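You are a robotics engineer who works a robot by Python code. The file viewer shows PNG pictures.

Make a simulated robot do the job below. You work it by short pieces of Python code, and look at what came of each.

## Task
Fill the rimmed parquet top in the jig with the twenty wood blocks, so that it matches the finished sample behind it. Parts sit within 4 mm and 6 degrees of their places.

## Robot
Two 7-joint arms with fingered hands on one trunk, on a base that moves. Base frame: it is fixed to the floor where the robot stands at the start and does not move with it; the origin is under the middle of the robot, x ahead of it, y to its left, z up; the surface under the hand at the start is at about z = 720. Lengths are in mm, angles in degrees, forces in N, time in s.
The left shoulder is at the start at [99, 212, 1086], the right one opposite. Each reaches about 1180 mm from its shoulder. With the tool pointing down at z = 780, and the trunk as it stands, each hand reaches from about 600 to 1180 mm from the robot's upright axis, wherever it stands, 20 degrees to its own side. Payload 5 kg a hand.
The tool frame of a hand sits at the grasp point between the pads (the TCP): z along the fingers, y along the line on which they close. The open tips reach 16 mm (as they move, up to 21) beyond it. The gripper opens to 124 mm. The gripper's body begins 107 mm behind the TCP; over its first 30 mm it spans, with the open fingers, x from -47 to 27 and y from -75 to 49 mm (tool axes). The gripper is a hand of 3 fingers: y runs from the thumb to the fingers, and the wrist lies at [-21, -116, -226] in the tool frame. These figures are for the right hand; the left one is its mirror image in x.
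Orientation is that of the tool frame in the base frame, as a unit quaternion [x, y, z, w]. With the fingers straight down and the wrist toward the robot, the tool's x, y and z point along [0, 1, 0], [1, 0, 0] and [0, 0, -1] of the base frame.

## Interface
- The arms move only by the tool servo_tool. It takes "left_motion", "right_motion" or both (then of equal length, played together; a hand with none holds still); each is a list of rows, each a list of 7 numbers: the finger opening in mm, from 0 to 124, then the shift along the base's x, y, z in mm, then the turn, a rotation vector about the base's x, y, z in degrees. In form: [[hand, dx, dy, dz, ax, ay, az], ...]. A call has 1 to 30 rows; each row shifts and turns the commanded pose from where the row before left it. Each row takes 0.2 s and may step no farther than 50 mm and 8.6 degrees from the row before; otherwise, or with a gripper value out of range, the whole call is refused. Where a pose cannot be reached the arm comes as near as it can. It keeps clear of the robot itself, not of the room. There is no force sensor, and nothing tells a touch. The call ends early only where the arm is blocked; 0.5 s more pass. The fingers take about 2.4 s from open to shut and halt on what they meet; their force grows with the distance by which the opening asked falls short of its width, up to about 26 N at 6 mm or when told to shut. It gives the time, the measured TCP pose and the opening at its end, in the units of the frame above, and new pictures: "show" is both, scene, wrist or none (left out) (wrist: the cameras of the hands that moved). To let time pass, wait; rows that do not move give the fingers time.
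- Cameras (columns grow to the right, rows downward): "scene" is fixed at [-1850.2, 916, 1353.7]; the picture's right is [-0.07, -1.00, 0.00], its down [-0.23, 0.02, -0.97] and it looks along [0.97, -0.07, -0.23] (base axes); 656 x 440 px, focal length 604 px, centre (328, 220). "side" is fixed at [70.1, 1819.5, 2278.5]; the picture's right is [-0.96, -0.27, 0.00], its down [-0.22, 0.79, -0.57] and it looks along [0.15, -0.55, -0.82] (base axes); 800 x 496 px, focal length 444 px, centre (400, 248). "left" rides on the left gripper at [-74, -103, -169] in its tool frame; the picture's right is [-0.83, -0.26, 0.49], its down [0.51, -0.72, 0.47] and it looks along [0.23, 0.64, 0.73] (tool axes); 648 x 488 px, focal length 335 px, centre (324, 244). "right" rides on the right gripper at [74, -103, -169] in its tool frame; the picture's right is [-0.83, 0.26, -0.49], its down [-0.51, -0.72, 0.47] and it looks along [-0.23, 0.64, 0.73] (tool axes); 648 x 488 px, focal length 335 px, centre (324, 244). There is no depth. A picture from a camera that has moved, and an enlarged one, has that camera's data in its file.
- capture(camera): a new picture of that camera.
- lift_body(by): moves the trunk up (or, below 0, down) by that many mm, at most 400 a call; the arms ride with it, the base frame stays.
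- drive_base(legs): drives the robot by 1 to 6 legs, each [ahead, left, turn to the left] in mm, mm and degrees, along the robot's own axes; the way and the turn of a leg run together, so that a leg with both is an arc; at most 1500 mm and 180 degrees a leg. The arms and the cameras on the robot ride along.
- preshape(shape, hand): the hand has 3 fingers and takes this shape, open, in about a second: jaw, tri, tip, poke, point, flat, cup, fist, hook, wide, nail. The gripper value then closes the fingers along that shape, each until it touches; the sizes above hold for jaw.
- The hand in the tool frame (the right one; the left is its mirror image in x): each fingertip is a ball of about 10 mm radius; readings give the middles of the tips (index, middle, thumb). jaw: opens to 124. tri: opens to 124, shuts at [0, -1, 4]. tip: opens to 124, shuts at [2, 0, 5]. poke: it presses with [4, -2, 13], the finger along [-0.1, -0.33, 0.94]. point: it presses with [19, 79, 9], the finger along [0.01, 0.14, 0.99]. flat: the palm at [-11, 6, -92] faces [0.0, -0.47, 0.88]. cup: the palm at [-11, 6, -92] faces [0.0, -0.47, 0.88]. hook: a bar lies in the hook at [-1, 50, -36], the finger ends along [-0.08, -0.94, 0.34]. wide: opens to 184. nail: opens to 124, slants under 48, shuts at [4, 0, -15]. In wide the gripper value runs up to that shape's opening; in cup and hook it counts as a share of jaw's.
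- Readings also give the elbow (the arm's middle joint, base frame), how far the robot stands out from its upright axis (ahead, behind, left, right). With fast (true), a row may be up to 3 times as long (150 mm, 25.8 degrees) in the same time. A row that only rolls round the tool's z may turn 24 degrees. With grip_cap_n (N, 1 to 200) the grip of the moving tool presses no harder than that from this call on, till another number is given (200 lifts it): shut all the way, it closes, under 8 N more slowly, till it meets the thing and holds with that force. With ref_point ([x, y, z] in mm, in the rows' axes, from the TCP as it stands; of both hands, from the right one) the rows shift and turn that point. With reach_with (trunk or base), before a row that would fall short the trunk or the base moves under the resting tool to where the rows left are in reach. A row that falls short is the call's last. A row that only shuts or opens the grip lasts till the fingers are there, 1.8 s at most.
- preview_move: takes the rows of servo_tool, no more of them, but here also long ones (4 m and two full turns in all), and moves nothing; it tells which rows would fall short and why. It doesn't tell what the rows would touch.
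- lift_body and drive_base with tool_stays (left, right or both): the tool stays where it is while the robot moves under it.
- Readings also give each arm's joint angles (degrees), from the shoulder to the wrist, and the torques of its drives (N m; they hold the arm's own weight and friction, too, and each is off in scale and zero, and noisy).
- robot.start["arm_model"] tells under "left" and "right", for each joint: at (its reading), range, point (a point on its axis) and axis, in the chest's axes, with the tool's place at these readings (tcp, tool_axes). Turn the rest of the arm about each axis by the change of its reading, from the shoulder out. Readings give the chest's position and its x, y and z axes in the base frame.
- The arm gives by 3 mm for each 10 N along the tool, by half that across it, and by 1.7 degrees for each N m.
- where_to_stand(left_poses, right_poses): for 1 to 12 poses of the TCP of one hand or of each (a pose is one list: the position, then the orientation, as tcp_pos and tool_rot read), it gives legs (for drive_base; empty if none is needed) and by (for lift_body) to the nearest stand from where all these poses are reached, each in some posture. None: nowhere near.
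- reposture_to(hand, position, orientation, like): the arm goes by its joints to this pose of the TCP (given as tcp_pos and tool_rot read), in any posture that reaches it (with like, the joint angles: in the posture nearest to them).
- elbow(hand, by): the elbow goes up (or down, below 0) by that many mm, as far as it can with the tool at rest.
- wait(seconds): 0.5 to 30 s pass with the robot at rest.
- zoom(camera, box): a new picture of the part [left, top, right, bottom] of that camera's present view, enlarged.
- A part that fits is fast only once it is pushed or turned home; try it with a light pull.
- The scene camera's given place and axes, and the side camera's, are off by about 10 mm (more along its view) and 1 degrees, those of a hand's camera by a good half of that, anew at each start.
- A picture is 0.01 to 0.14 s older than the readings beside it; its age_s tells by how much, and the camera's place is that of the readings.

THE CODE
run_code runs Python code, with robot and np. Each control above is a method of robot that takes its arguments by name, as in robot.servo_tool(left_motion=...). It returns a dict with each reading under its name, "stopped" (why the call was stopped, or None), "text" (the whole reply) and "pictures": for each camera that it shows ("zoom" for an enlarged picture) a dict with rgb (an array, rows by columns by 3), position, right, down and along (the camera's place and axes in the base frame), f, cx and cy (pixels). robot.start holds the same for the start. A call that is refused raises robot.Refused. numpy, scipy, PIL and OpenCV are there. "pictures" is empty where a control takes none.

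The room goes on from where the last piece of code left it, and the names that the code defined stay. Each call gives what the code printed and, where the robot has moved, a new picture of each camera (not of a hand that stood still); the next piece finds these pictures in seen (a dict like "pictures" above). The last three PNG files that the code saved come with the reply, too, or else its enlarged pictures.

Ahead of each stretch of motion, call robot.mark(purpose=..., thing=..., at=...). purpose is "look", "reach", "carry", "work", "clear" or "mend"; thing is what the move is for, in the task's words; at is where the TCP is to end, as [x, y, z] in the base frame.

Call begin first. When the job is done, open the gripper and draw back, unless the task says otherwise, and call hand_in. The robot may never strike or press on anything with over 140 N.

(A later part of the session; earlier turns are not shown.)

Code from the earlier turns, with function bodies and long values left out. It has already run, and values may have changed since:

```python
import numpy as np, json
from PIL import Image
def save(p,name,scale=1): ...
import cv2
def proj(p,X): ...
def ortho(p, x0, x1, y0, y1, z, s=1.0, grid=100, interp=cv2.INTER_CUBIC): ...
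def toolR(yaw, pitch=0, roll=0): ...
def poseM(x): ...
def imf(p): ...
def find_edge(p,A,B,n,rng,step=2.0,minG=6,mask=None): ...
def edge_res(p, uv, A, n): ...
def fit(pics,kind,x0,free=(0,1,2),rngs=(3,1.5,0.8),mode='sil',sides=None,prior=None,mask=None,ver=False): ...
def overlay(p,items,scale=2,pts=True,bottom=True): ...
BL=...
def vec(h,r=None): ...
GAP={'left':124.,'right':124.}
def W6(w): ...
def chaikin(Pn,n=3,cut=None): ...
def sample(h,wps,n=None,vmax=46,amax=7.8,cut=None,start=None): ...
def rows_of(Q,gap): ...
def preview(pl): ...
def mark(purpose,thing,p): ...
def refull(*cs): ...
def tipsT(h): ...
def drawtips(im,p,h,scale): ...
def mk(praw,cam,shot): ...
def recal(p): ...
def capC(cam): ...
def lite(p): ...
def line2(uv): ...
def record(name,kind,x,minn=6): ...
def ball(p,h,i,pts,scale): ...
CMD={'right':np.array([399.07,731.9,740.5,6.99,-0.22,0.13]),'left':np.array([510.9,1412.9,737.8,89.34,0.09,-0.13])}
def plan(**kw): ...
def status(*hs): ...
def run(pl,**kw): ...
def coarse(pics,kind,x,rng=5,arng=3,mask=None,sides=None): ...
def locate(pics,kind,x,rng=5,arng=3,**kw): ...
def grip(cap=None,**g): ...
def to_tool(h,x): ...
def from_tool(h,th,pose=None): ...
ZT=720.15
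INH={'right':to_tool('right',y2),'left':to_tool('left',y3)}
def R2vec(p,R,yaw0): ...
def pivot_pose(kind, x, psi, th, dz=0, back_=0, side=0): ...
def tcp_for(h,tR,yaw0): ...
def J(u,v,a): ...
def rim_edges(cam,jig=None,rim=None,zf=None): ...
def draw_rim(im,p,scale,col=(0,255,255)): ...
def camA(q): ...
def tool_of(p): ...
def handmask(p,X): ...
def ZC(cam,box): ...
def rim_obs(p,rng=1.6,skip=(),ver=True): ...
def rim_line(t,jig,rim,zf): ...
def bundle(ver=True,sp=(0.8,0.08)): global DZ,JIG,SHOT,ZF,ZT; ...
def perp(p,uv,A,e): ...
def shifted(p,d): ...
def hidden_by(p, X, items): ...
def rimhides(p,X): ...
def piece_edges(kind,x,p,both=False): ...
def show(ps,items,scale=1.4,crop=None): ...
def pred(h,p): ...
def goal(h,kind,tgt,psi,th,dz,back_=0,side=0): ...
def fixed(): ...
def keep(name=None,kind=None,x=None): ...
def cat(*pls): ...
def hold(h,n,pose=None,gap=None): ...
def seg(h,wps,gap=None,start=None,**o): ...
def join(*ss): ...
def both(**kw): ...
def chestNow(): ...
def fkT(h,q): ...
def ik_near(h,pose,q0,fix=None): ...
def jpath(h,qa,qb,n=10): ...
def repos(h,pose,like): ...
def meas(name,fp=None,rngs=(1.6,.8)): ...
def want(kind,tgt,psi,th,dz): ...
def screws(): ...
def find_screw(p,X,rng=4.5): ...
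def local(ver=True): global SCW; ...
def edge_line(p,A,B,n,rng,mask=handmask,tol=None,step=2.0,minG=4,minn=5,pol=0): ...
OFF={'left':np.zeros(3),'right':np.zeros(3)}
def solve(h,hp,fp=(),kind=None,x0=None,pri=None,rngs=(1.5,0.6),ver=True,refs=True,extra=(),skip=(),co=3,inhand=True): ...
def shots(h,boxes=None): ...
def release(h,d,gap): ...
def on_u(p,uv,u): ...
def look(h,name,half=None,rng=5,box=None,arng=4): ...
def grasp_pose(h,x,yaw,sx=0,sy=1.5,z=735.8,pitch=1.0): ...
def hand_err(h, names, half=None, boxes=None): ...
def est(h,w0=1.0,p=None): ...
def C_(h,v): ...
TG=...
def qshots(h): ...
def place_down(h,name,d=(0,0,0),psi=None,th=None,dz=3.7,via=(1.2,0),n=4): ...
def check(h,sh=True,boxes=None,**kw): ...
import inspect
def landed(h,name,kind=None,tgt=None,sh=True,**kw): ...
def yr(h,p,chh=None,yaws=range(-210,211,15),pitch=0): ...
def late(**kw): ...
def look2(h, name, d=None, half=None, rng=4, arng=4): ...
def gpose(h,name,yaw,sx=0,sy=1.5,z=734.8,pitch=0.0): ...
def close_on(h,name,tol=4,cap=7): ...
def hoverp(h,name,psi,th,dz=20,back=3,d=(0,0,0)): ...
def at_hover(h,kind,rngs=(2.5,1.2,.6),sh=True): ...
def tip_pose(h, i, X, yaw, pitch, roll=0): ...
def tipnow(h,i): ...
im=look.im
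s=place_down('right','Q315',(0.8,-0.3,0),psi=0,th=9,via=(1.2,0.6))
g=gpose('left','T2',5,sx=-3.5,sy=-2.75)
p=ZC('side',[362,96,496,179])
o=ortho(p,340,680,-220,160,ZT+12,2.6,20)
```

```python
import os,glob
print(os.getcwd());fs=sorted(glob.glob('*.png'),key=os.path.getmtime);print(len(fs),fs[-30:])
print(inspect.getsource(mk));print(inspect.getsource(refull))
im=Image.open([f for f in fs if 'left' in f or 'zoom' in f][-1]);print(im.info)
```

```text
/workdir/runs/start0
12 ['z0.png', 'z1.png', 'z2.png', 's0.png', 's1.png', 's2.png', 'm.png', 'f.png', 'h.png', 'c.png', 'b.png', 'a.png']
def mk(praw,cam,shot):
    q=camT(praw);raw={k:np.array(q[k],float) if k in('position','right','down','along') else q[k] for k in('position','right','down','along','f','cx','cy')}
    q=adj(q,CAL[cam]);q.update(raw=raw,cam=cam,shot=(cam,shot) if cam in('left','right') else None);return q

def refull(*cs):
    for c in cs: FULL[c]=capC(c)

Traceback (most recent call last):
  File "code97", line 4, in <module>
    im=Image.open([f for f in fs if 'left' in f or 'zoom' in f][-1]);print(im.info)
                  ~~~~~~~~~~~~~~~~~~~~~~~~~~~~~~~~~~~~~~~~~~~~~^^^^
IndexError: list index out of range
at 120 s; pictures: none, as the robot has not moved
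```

```python
c=[]
def scan(n,v,dep=0):
    if isinstance(v,dict) and 'rgb' in v and 'cam' in v: c.append((n,v))
    elif dep<2 and isinstance(v,dict):
        for k,w in v.items(): scan(f'{n}[{k}]',w,dep+1)
    elif dep<2 and isinstance(v,(list,tuple)) and len(v)<50:
        for k,w in enumerate(v): scan(f'{n}[{k}]',w,dep+1)
for n,v in list(globals().items()):
    if n not in('c','v','seen'): scan(n,v)
X=np.array([420,-90,ZT+12.]);ims=[];names=[]
for n,p in c:
    uv=proj(p,X);H,W=p['rgb'].shape[:2]
    if 0<uv[0]<W and 0<uv[1]<H and (X-p['position'])@p['along']>0 and p['cam']!='scene':
        names.append((n,p));im=ortho(p,350,490,-170,-10,ZT+12,2,20);cv2.putText(im,n,(5,270),0,.6,(255,255,0),2);ims.append(im)
print([n for n,p in names])
while len(ims)%4: ims.append(ims[0]*0)
save(np.vstack([np.hstack(ims[i:i+4]) for i in range(0,len(ims),4)]),'a.png')
```

```text
['p', 'FULL[side]', 'PP[D2]', 'PP[D6]']
at 120 s; pictures: a.png
```

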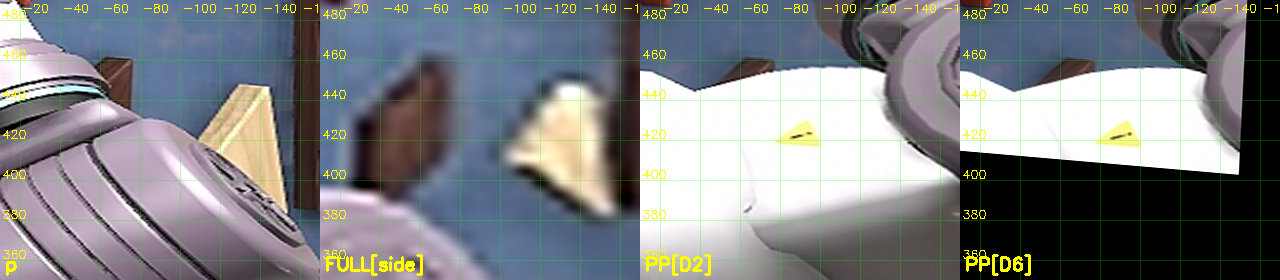

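```python
BL['D4']=('R',np.array([420,-56,-26,ZT,0,0.]));BL['T3']=('T',np.array([413,-132,-80,ZT,0,0.]))
def hoverp(h,name,psi,th,dz=20,back=3,d=(0,0,0),yaw=None):
    k,t=TG[name];return C_(h,tcp_for(h,pivot_pose(k,t+np.array(d,float),psi,th,dz,back),psi if yaw is None else yaw))
def carry(h,hv,mid=None,up=55,vmax=40,zc=795):
    c=CMD[h];s1=seg(h,[c+W6([0,0,12])],n=2);d=hv-c;L=np.linalg.norm(d[:2])
    w1=c+d*min(.06,12/L);w1[2]=c[2]+up
    w2=hv-d*min(.25,55/L)*[1,1,0,.5,0,0];w2[2]=zc
    return join(s1,seg(h,[w1]+(mid or [])+[w2,hv],start=s1[0][-1],vmax=vmax))
def leave(h,hv,gap,mid=None,zc=800,back=4):
    c=CMD[h];d=hv-c;L=np.linalg.norm(d[:2]);y=toolR(c[3])[:,1]*np.sign(c[4] or 1)
    w1=c+W6([*(-back*y[:2]),42]);w1[4]*=.75
    w2=hv-d*min(.2,35/L)*[1,1,0,.5,.5,0];w2[2]=zc
    s=seg(h,[w1]+(mid or [])+[w2,hv],gap=gap)
    for r in s[1][:2]: r[0]=float(GAP[h])
    return s
OFF['left']=np.array([-0.6,0.6,0.3])
hl=hoverp('left','T90',90,13,dz=19,back=3,d=(-2,0,0),yaw=-90);print(hl.round(1))
OFF['right']=np.array([-0.5,-0.5,-1.2])
hr=gpose('right','D4',41.5,sx=-4.3)+W6([0,0,30])
sl=carry('left',hl);sr=leave('right',hr,43)
pl=both(left=sl,right=sr);preview(pl);print(np.c_[pl['left'][0],pl['right'][0]][::2].round())
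```

```text
[497.2 335.4 776.5 -91.6 -13.   -0.4]
17 rows: every row is in reach
left fingertips at the last pose, as now bent (base frame): [[359.0, 457.0, 768.0], [383.0, 465.0, 768.0], [355.0, 501.0, 779.0]]
right fingertips at the last pose, as now bent (base frame): [[431.0, 118.0, 761.0], [454.0, 106.0, 761.0], [401.0, 47.0, 762.0]]
[[460. 629. 734.   5.   0.   0. 563. 212. 763.  -0.  10.   0.]
 [460. 629. 746.   5.   0.   0. 549. 189. 793.   4.   8.   0.]
 [462. 609. 772.  -2.  -1.  -0. 512. 117. 802.  16.   5.   0.]
 [468. 567. 786. -17.  -3.  -0. 475.  43. 800.  28.   3.   0.]
 [473. 526. 791. -32.  -5.  -0. 439. -30. 785.  38.   1.   0.]
 [478. 485. 792. -47.  -8.  -0. 424. -58. 766.  42.   0.   0.]
 [484. 442. 792. -63. -10.  -0. 424. -58. 766.  42.   0.   0.]
 [490. 395. 789. -78. -12.  -0. 424. -58. 766.  42.   0.   0.]
 [496. 346. 780. -90. -13.  -0. 424. -58. 766.  42.   0.   0.]]
at 120 s; pictures: scene, side
```

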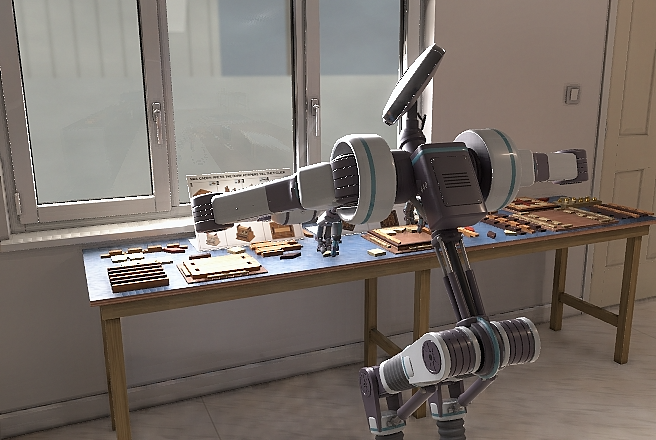

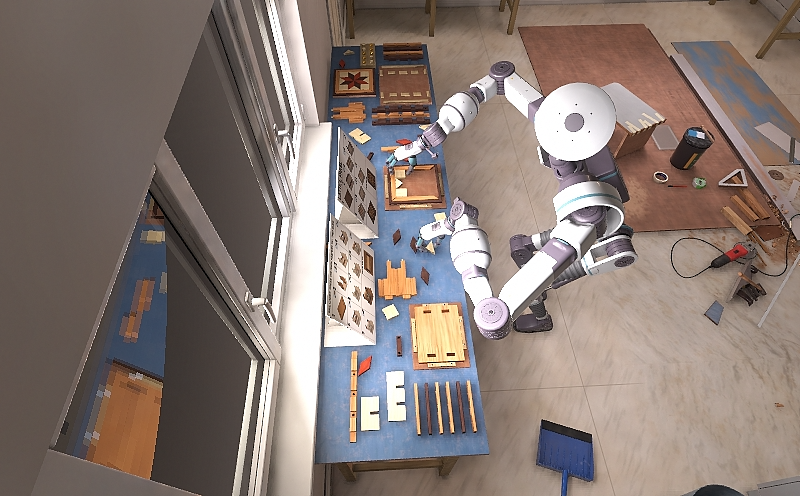

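```python
mark('carry','triangle block',hl)
run(pl)
x=at_hover('left','T')
est('right');x=look('right','D4',half=60,rng=9,arng=9);save(look.im,'b.png')
```

```text
left [498.52 337.01 779.2  -91.49 -12.92  -0.12] err [1.31 1.62 2.69 0.15 0.08 0.25] gap 22.5 
    q [115.4, 13.0, -84.2, 91.3, 84.1, -70.0, -10.7] elbow [ 422.  828. 1002.] tips [[-7.8, 18.5, 3.0], [14.8, 20.7, 5.1], [-0.2, -22.2, 3.2]]
right [424.14 -60.69 764.    41.13   0.08   0.14] err [-0.33 -2.96 -2.   -0.37  0.08  0.14] gap 43.8 
    q [113.6, 90.6, -89.2, 94.0, 119.5, -52.9, -54.5] elbow [ -82. -117. 1080.] tips [[7.8, 30.4, 5.1], [-14.5, 31.2, 4.0], [0.2, -32.0, 2.9]]
piece [501.73 333.4   91.55 760.36   0.04 -12.19] sd [0.19 0.18 0.31 0.19 0.48 0.7 ]
   2.ib 2.ot left strip.1 left strip.2:0.1/0.3 0.ot back strip.0 left strip.2:-0.5/-0.3 left strip.2:-0.5/-0.5 left.0 left.1 left.0 left.1 scene.0:-0.5/-0.1 scene.1:0.2/-0.1 scene.2:-0.1/-0.3 screw:0.2 screw:0.2 screw:0.2 screw:0.1
   tcp-cmd [-0.33  0.07 -0.36  0.11 -0.04  0.15]
   in hand [ 4.81  2.9  15.24]
R [420.67 -58.43 -25.57 719.64   0.     0.  ] [(0, 16, 16, -0.04), (1, 20, 20, 0.0), (2, 20, 20, -0.04)]
   moved [ 0.67 -2.43  0.43]
at 124 s; pictures: scene, right, left, side, a.png, b.png
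```

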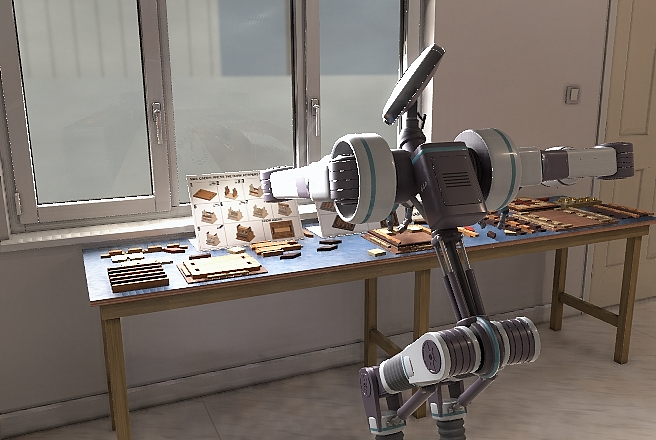

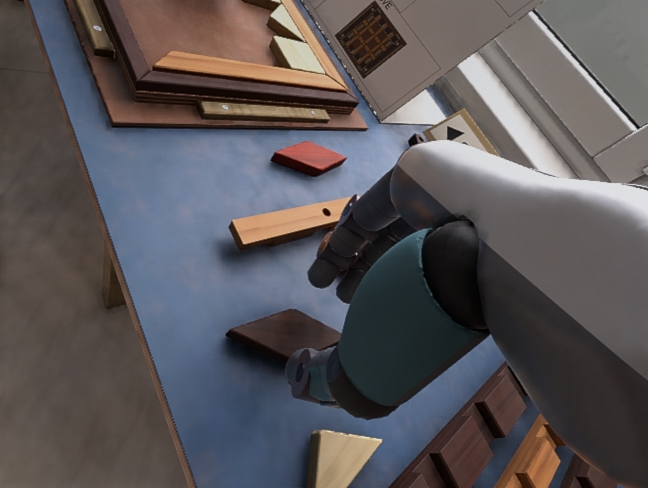

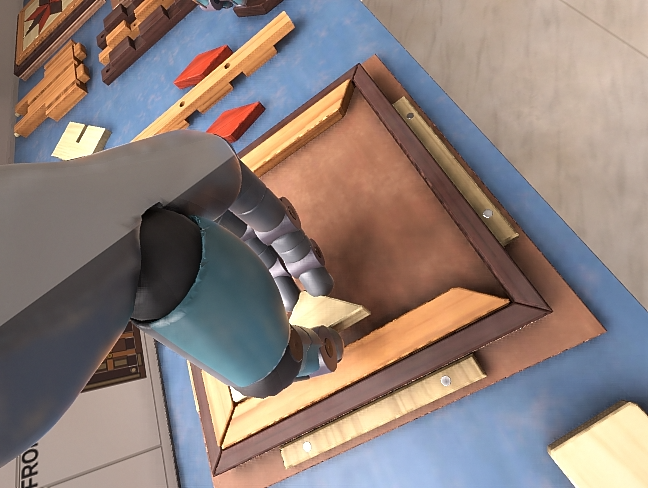

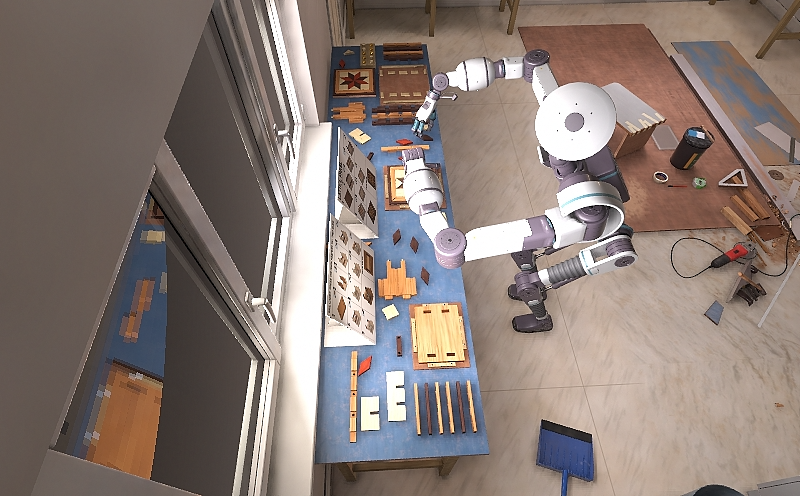

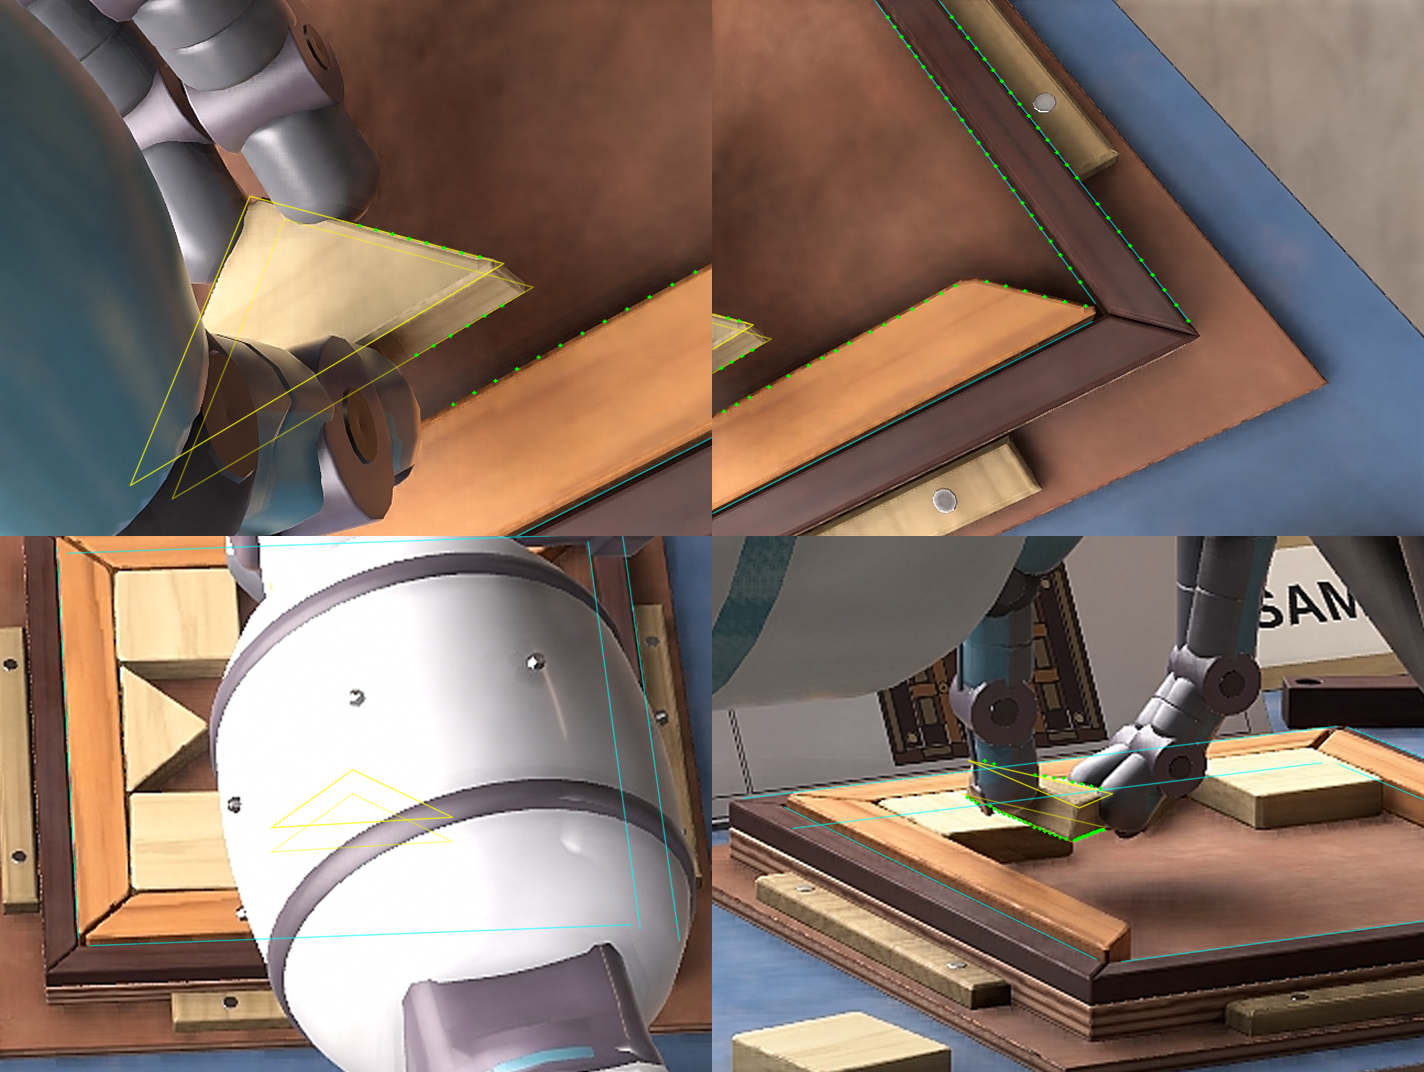

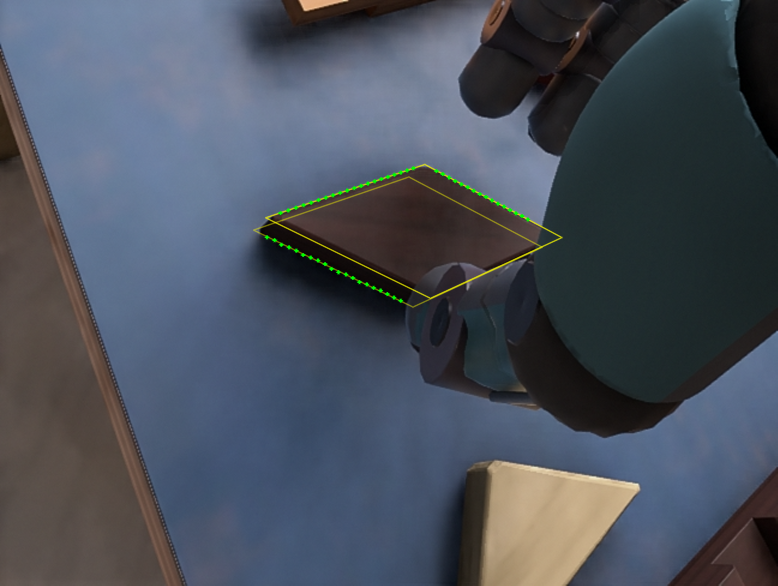

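```python
try: look('right','T3',box=[260,375,410,488],rng=7,arng=8)
except Exception as ex: print(ex)
s=place_down('left','T90',(-2.0,0.0,0),psi=90,th=15,dz=3.2,via=(1.2,0))
g=gpose('right','D4',BL['D4'][1][2]+67.5,sx=-4.3);print(OFF['right'],g.round(1))
mark('carry','triangle block',s[0][-1]);run({'left':s,'right':seg('right',[g],n=4)})
x,e=check('left')
x=look('right','D4');save(look.im,'b.png')
```

```text
T [ 411.29 -133.26  -81.24  719.64    0.      0.  ] [(0, 16, 16, -0.07), (1, 20, 20, -0.04), (2, 12, 12, -0.06)]
   moved [-1.71 -1.26 -1.24]
[-0.19 -1.75 -1.71] [424.9 -58.9 736.1  41.9   0.    0. ]
left [496.17 339.71 761.6  -93.1  -15.82  -0.25] err [-0.11  0.79  0.7   0.05 -0.01  0.21] gap 22.5 
    q [115.9, 11.9, -86.1, 90.0, 84.5, -71.0, -12.2] elbow [ 419.  820. 1002.] tips [[-7.8, 18.5, 3.0], [14.8, 20.7, 5.1], [-0.2, -22.2, 3.2]]
right [424.8  -60.92 737.2   41.72  -0.03   0.11] err [-0.05 -2.04  1.1  -0.21 -0.03  0.11] gap 43.8 
    q [111.4, 89.5, -90.2, 92.8, 121.0, -50.5, -57.4] elbow [ -72. -115. 1075.] tips [[7.8, 30.4, 5.1], [-14.5, 31.2, 4.0], [0.2, -32.0, 2.9]]
piece [499.84 336.58  89.96 744.45   0.51 -13.99] sd [0.19 0.19 0.33 0.23 0.62 0.82]
   2.ib 2.ot left strip.1 left strip.2:0.1/0.2 0.ot back strip.0 left strip.2:0.1/0.2 left.0 left.1 left.0 left.1 scene.0:-0.4/-0.3 scene.1:0.7/-0.5 scene.2:-0.2/-0.3 screw:0.1 screw:0.1 screw:0.2 screw:0.2
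   tcp-cmd [-1.04 -0.5  -0.45 -0.12 -0.03  0.08]
   off [-0.9  -0.41 -0.12 -0.21]
R [418.77 -59.04 -25.65 719.64   0.     0.  ] [(0, 5, 8, -0.27), (1, 20, 20, -0.0), (2, 16, 17, -0.04), (3, 1, 1, 0.04)]
   moved [-1.91 -0.61 -0.08]
at 125 s; pictures: scene, right, left, side, a.png, b.png
```

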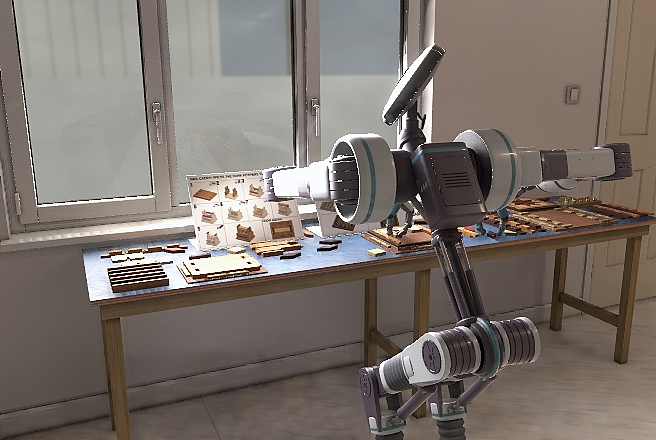

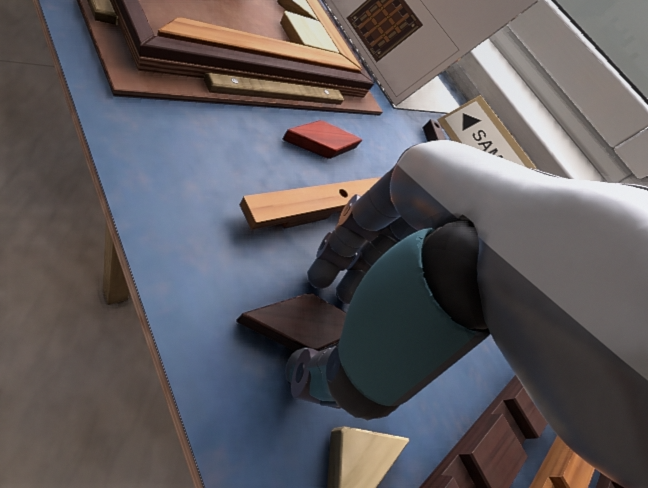

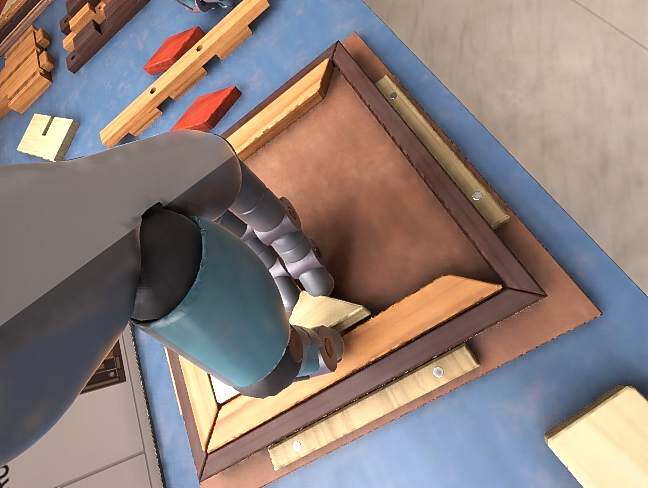

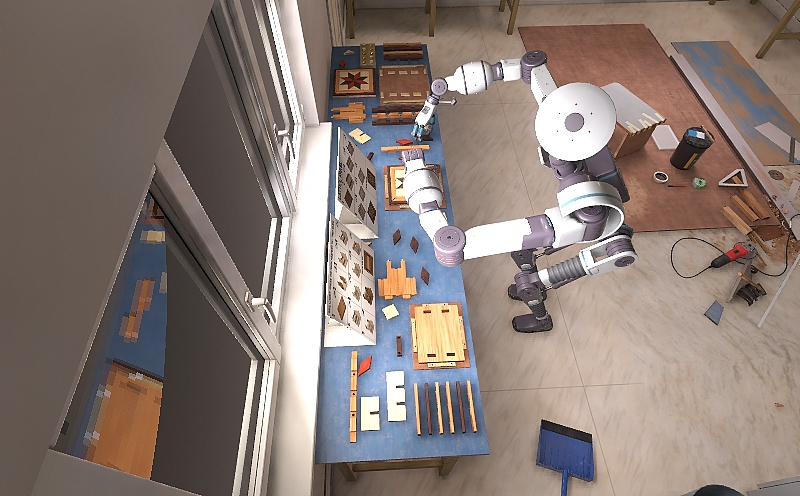

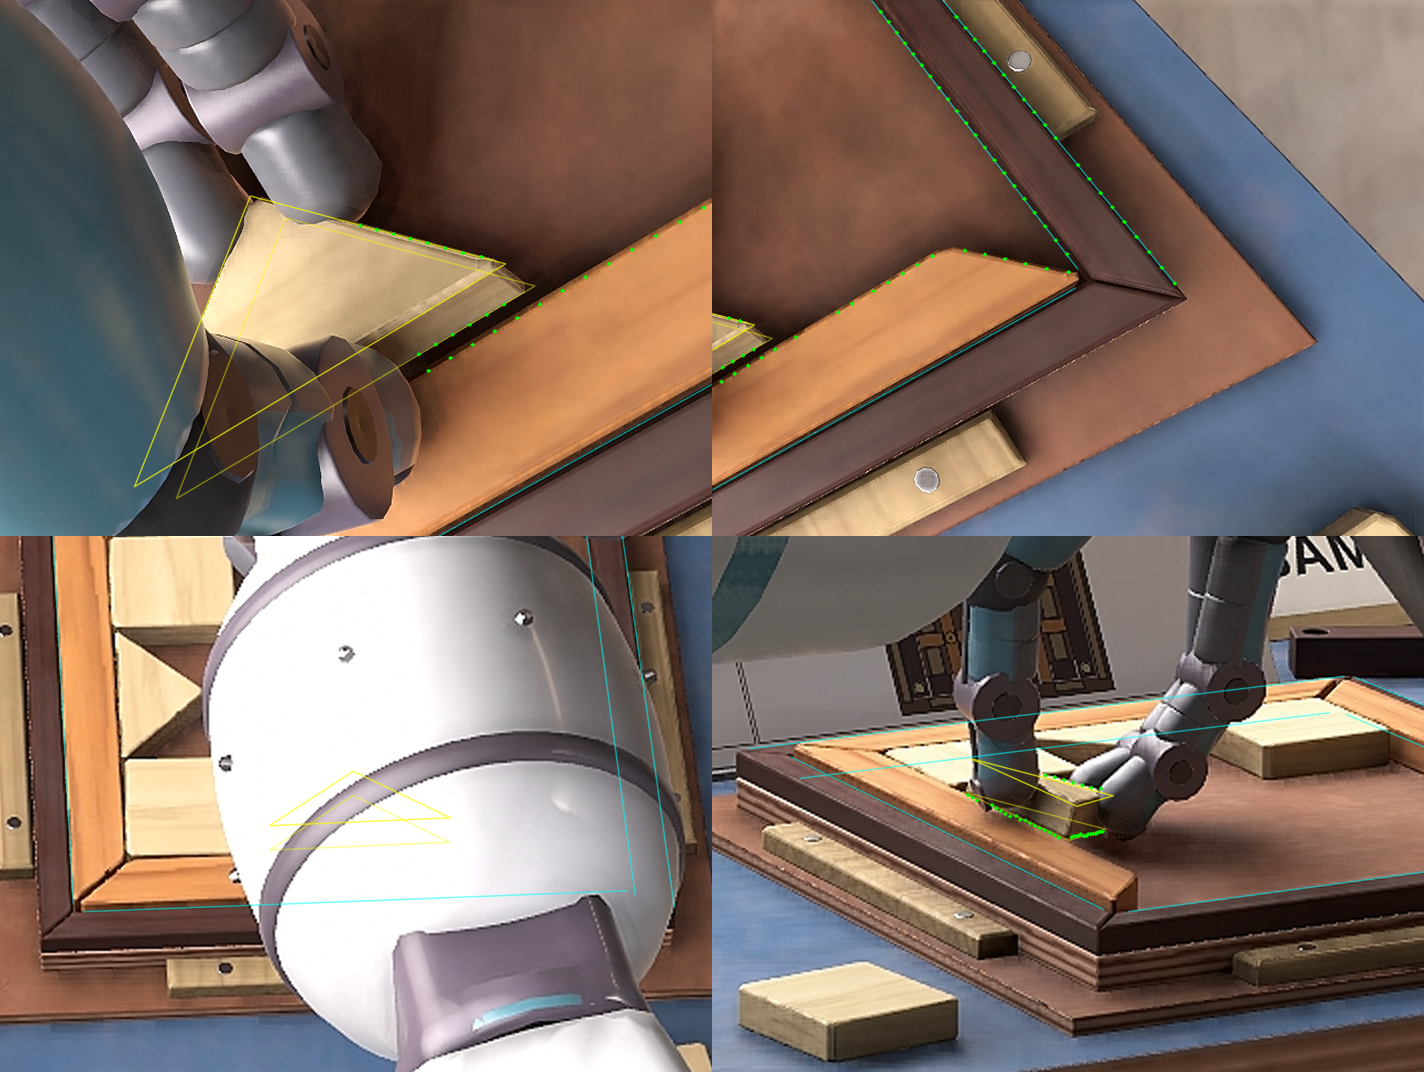

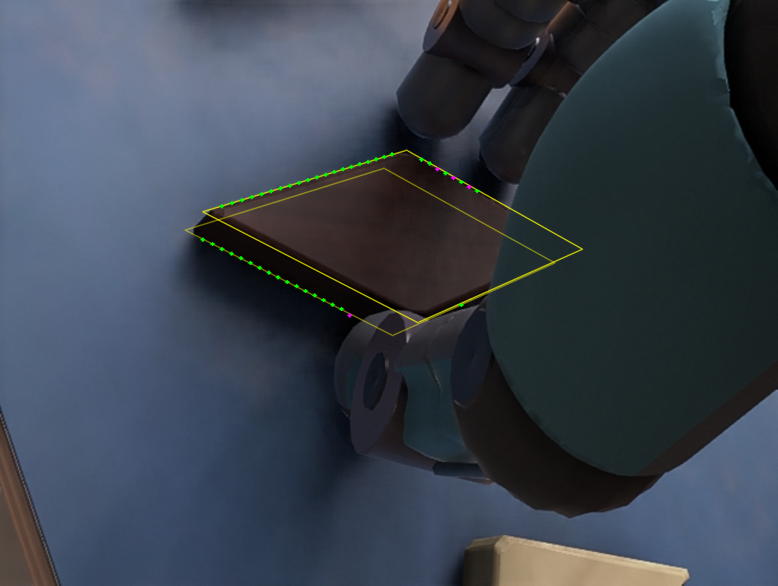

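```python
def rel_seg(h,d,gap):
    g=CMD[h]+W6(d);return join(seg(h,[g],n=1),hold(h,1,g),hold(h,2,g,gap))
run(both(left=rel_seg('left',[1.2,0.5,0],33),right=seg('right',[CMD['right']+W6([0,0,-1.0])],n=1)))
y=landed('left','T90')
x=look('right','D4');save(look.im,'b.png')
```

```text
left [496.14 340.25 762.7  -93.1  -15.82  -0.25] err [-1.34  0.83  1.8   0.05 -0.01  0.21] gap 32.3 
    q [115.9, 12.0, -86.1, 90.1, 84.6, -71.0, -12.3] elbow [ 419.  820. 1002.] tips [[-8.9, 25.1, 4.4], [14.6, 26.7, 5.0], [-0.3, -27.0, 4.0]]
right [426.33 -59.85 736.    41.72  -0.14   0.08] err [ 1.47 -0.98  0.9  -0.21 -0.14  0.08] gap 43.1 
    q [111.4, 89.5, -90.1, 92.8, 120.8, -50.6, -57.2] elbow [ -72. -116. 1074.] tips [[7.8, 30.4, 5.1], [-14.5, 31.2, 4.0], [-0.8, -32.0, 4.8]]
piece [499.57 341.21  90.81 738.04  -0.99   0.89] sd [0.32 0.3  0.22 0.27 1.06 1.18]
   2.ib 2.ot left strip.1:0.0/-0.2 left strip.2 0.ot back strip.0 left strip.2 left.1 left.1 side.2:-0.2/0.6 scene.1:-0.0/-0.4 scene.2:-0.1/-0.2 screw:0.1 screw:0.1 screw:0.2 screw:0.3
   tcp-cmd [-1.94  0.21 -0.46 -0.04 -0.06  0.18]
piece [499.95 340.91  90.84 737.53  -0.01   0.  ] sd [0.19 0.17 0.21 0.13 0.1  0.1 ]
   2.ib 2.ot left strip.1 left strip.2 0.ot back strip.0 left strip.2 left.1 left.1 side.2:-0.1/0.3 scene.1 scene.2:-0.8/-0.5 screw:0.1 screw:0.1 screw:0.2 screw:0.3
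   tcp-cmd [-1.93  0.23 -0.45 -0.04 -0.06  0.17]
off target [-2.79  0.22  0.76]
R [418.72 -59.09 -25.56 719.64   0.     0.  ] [(0, 7, 8, -0.22), (1, 20, 20, -0.01), (2, 15, 17, -0.21), (3, 1, 2, -0.24)]
   moved [-0.04 -0.05  0.09]
at 127 s; pictures: scene, left, side, a.png, b.png
```

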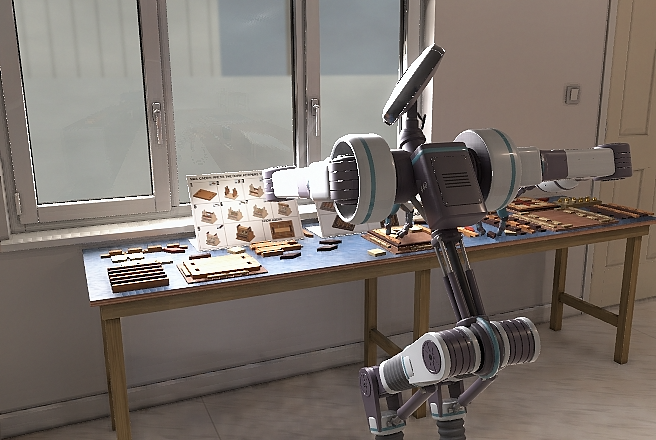

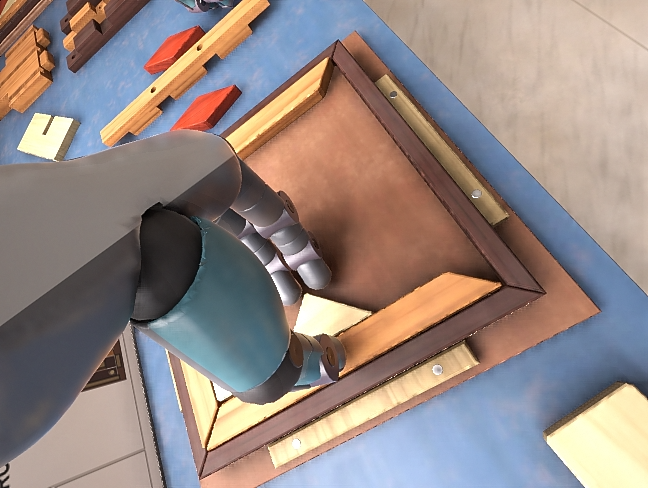

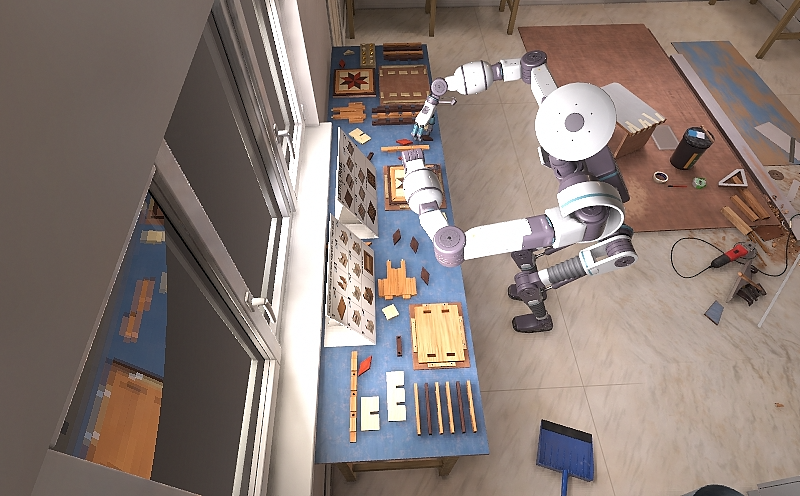

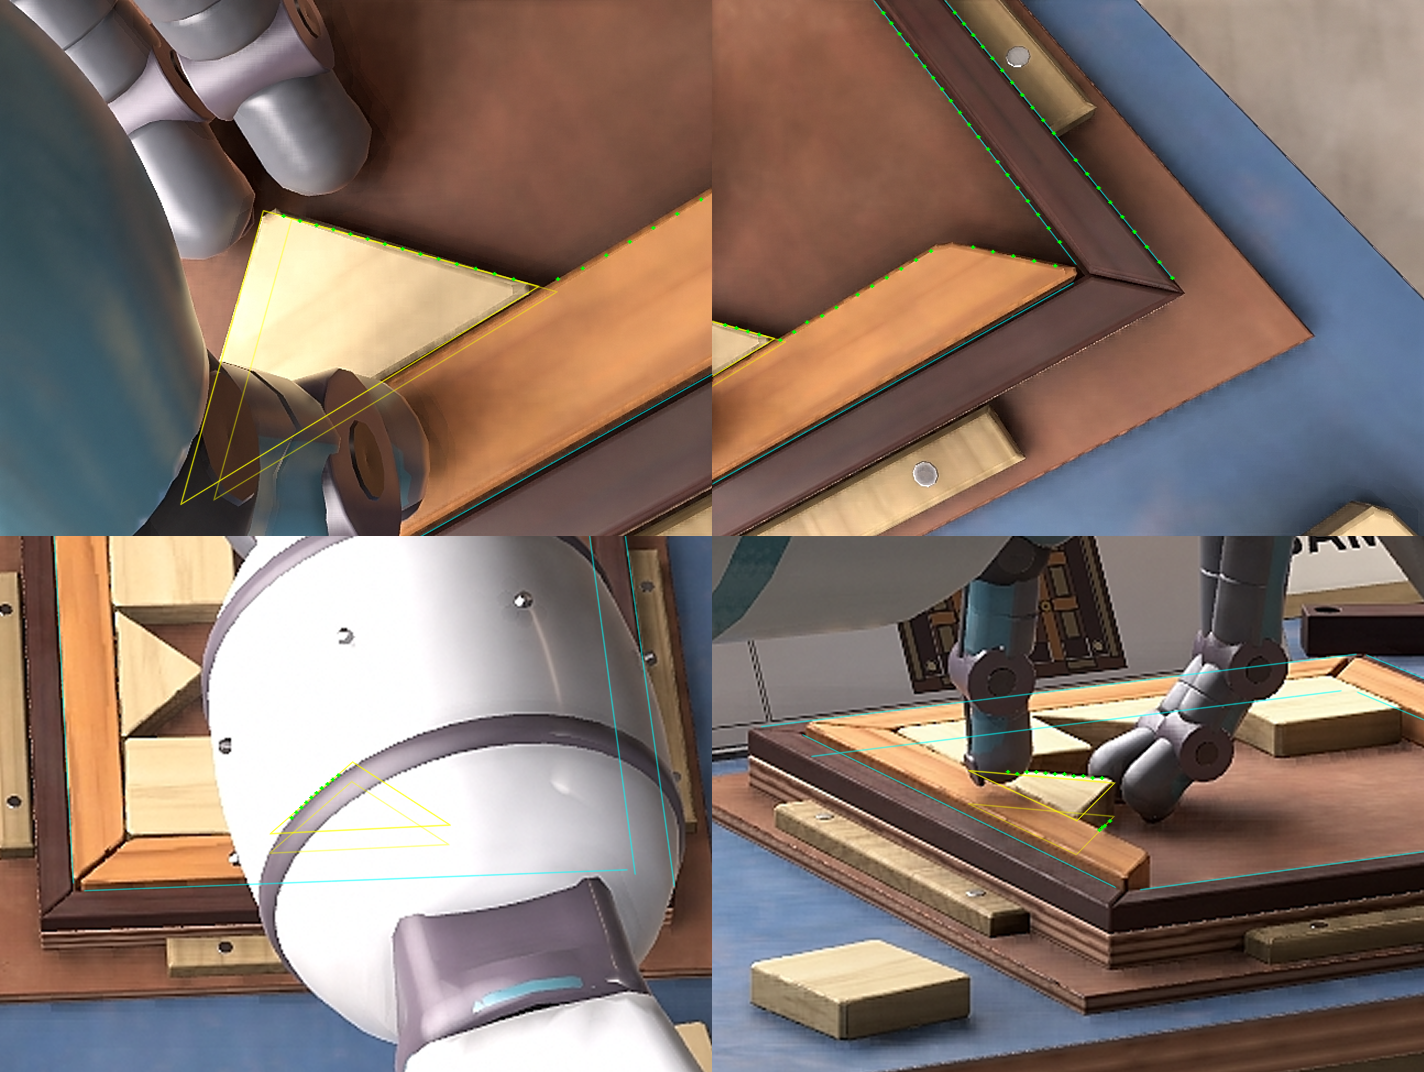

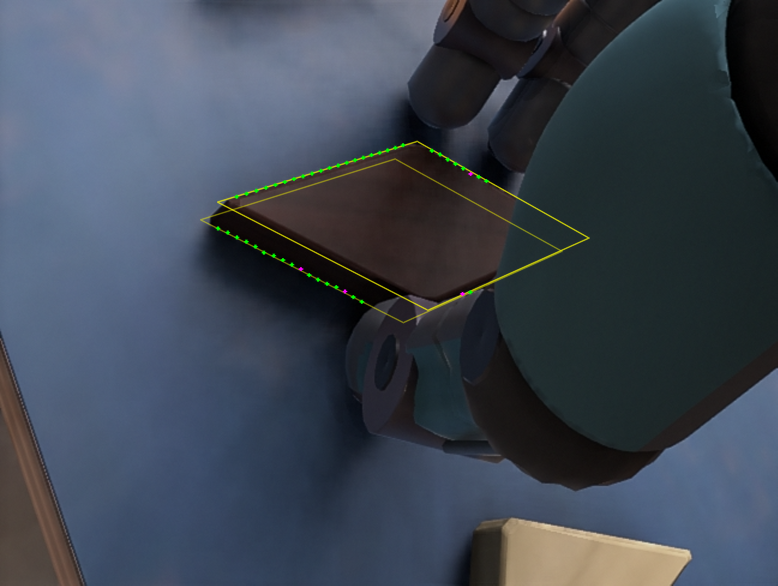

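```python
mark('reach','dark rhombus block',CMD['right'])
close_on('right','D4');save(look.im,'a.png')
p=ZC('side',[300,335,480,447])
save(np.hstack([ortho(p,620,880,1040,1440,z,2.2,20) for z in (ZT+12,)]),'b.png')
p=ZC('scene',[95,225,205,299]);save(p,'c.png',1.5)
```

```text
R [419.12 -59.06 -25.38 719.64   0.     0.  ] [(0, 0, 7, -0.54), (1, 20, 20, -0.01), (2, 14, 17, -0.04), (3, 0, 1, -0.36)]
   moved [0.39 0.03 0.18]
right [424.22 -61.99 735.2   41.72  -0.14   0.08] err [-0.63 -3.11  0.1  -0.21 -0.14  0.08] gap 29.7 
    q [111.4, 89.5, -90.1, 92.7, 120.6, -50.7, -57.1] elbow [ -73. -114. 1075.] tips [[8.9, 23.4, 5.1], [-15.9, 24.1, 4.6], [-0.2, -28.4, 3.5]]
R [420.1  -57.89 -25.36 719.64   0.     0.  ] [(0, 0, 2, -0.6), (1, 18, 18, -0.0), (2, 16, 16, 0.0), (3, 0, 2, -0.41)]
   moved [0.98 1.17 0.02]
   in hand [ 5.08 -1.56 13.76]
at 127 s; pictures: scene, right, side, a.png, b.png, c.png
```

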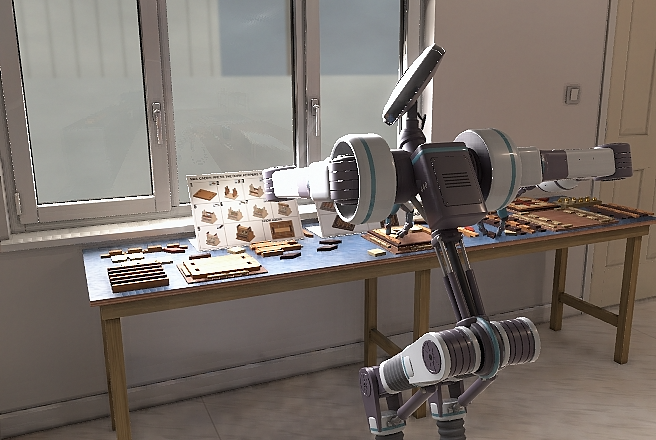

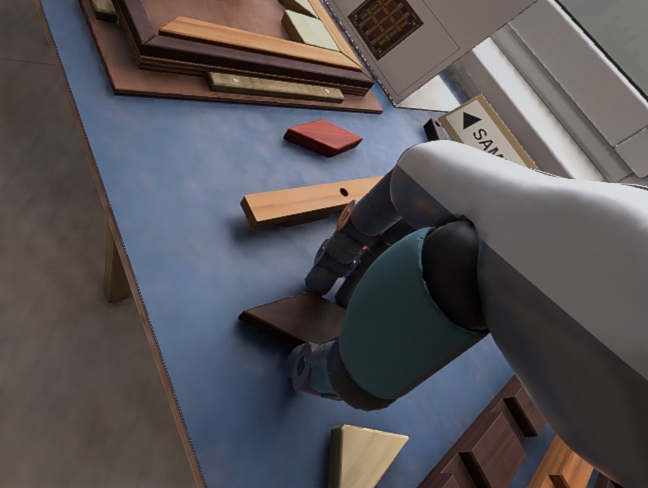

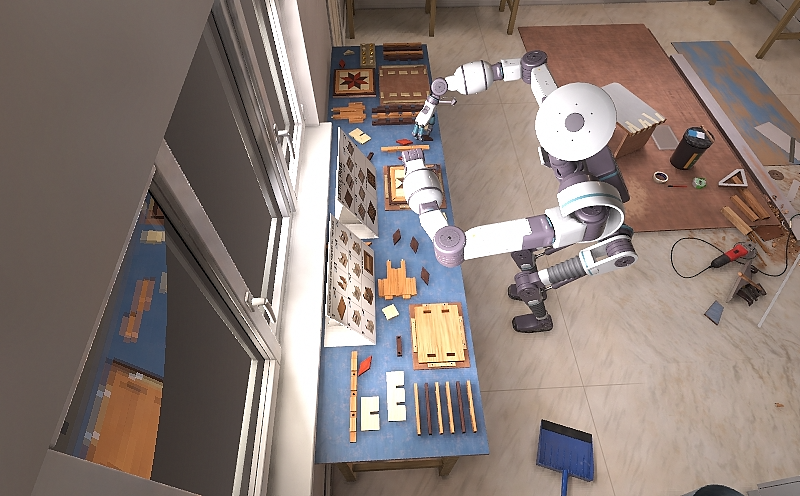

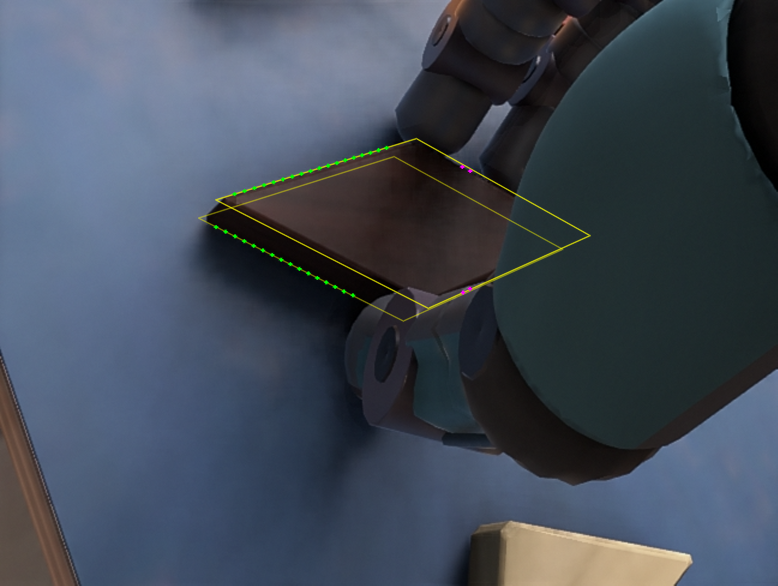

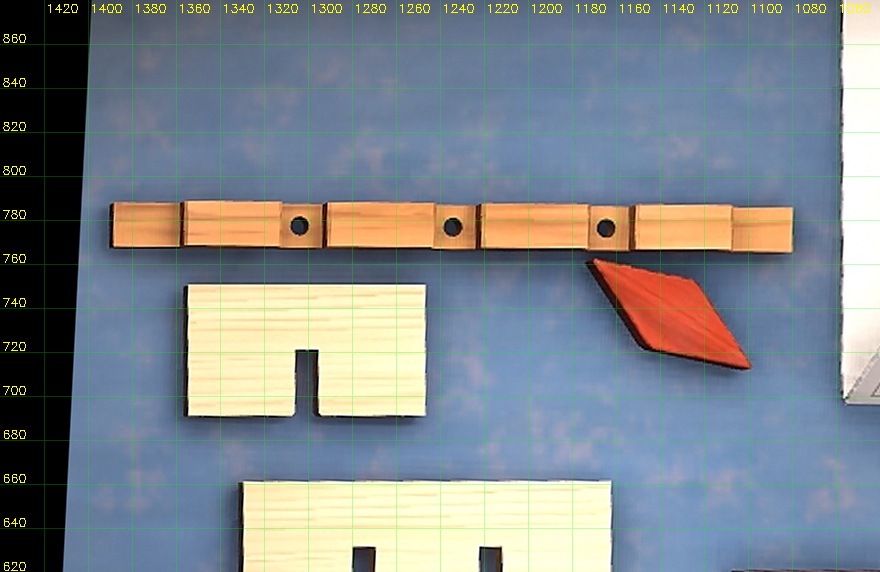

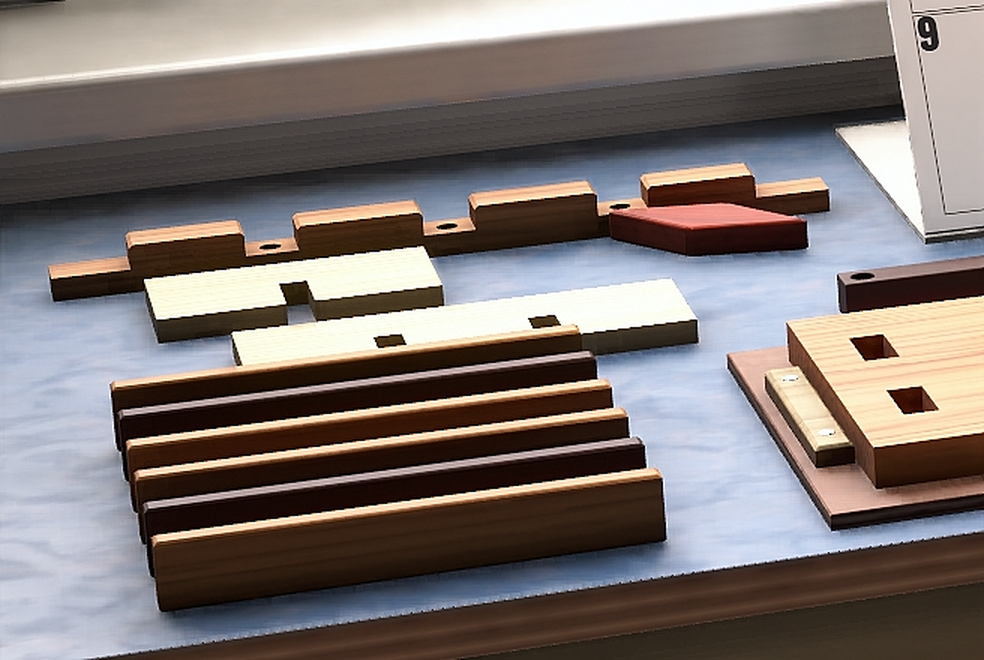

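```python
INH['right']=(np.array([5.0,-2.3,15.8]),INH['right'][1]);OFF['right']=np.array([-0.5,-0.8,-1.2])
hr=hoverp('right','R0',90,11,dz=19,back=1.5,d=(-3,-1,0));print(hr.round(1))
sr=carry('right',hr)
OFF['left']=np.array([-1.,0.5,0.])
gl=gpose('left','Rr1',-11.8,sx=4.3);hl=gl+W6([-20,4,40]);print(hl.round(1))
sl=leave('left',hl,43,mid=[[480,650,825,-60,-5],[520,1050,830,-25,0],[600,1150,820,-14,0]],zc=800)
pl=both(left=sl,right=sr);preview(pl);print(np.c_[pl['left'][0],pl['right'][0]][::2].round())
```

```text
[548.  288.  776.9  89.9  11.    0. ]
[ 723.1 1144.6  774.8  -11.8    0.     0. ]
24 rows: every row is in reach
left fingertips at the last pose, as now bent (base frame): [[340.0, 1312.0, 771.0], [338.0, 1336.0, 771.0], [288.0, 1314.0, 772.0]]
right fingertips at the last pose, as now bent (base frame): [[411.0, 469.0, 776.0], [434.0, 477.0, 776.0], [435.0, 422.0, 767.0]]
[[ 497.  339.  761.  -93.  -16.   -0.  425.  -59.  735.   42.    0.    0.]
 [ 496.  367.  794.  -90.  -12.   -0.  425.  -59.  747.   42.    0.    0.]
 [ 491.  456.  811.  -80.   -9.   -0.  434.  -33.  775.   46.    1.    0.]
 [ 487.  546.  817.  -71.   -7.   -0.  459.   38.  790.   56.    4.    0.]
 [ 486.  636.  822.  -62.   -6.   -0.  485.  111.  793.   67.    6.    0.]
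 [ 490.  726.  825.  -54.   -4.   -0.  511.  184.  792.   78.    9.    0.]
 [ 497.  816.  827.  -45.   -3.   -0.  537.  256.  785.   87.   11.    0.]
 [ 506.  906.  828.  -38.   -2.    0.  548.  288.  777.   90.   11.    0.]
 [ 521.  995.  828.  -30.   -1.    0.  548.  288.  777.   90.   11.    0.]
 [ 548. 1081.  826.  -22.   -0.    0.  548.  288.  777.   90.   11.    0.]
 [ 615. 1135.  817.  -15.   -0.    0.  548.  288.  777.   90.   11.    0.]
 [ 701. 1123.  797.  -13.   -0.    0.  548.  288.  777.   90.   11.    0.]
 [ 723. 1145.  775.  -12.   -0.    0.  548.  288.  777.   90.   11.    0.]]
at 127 s; pictures: scene, side
```

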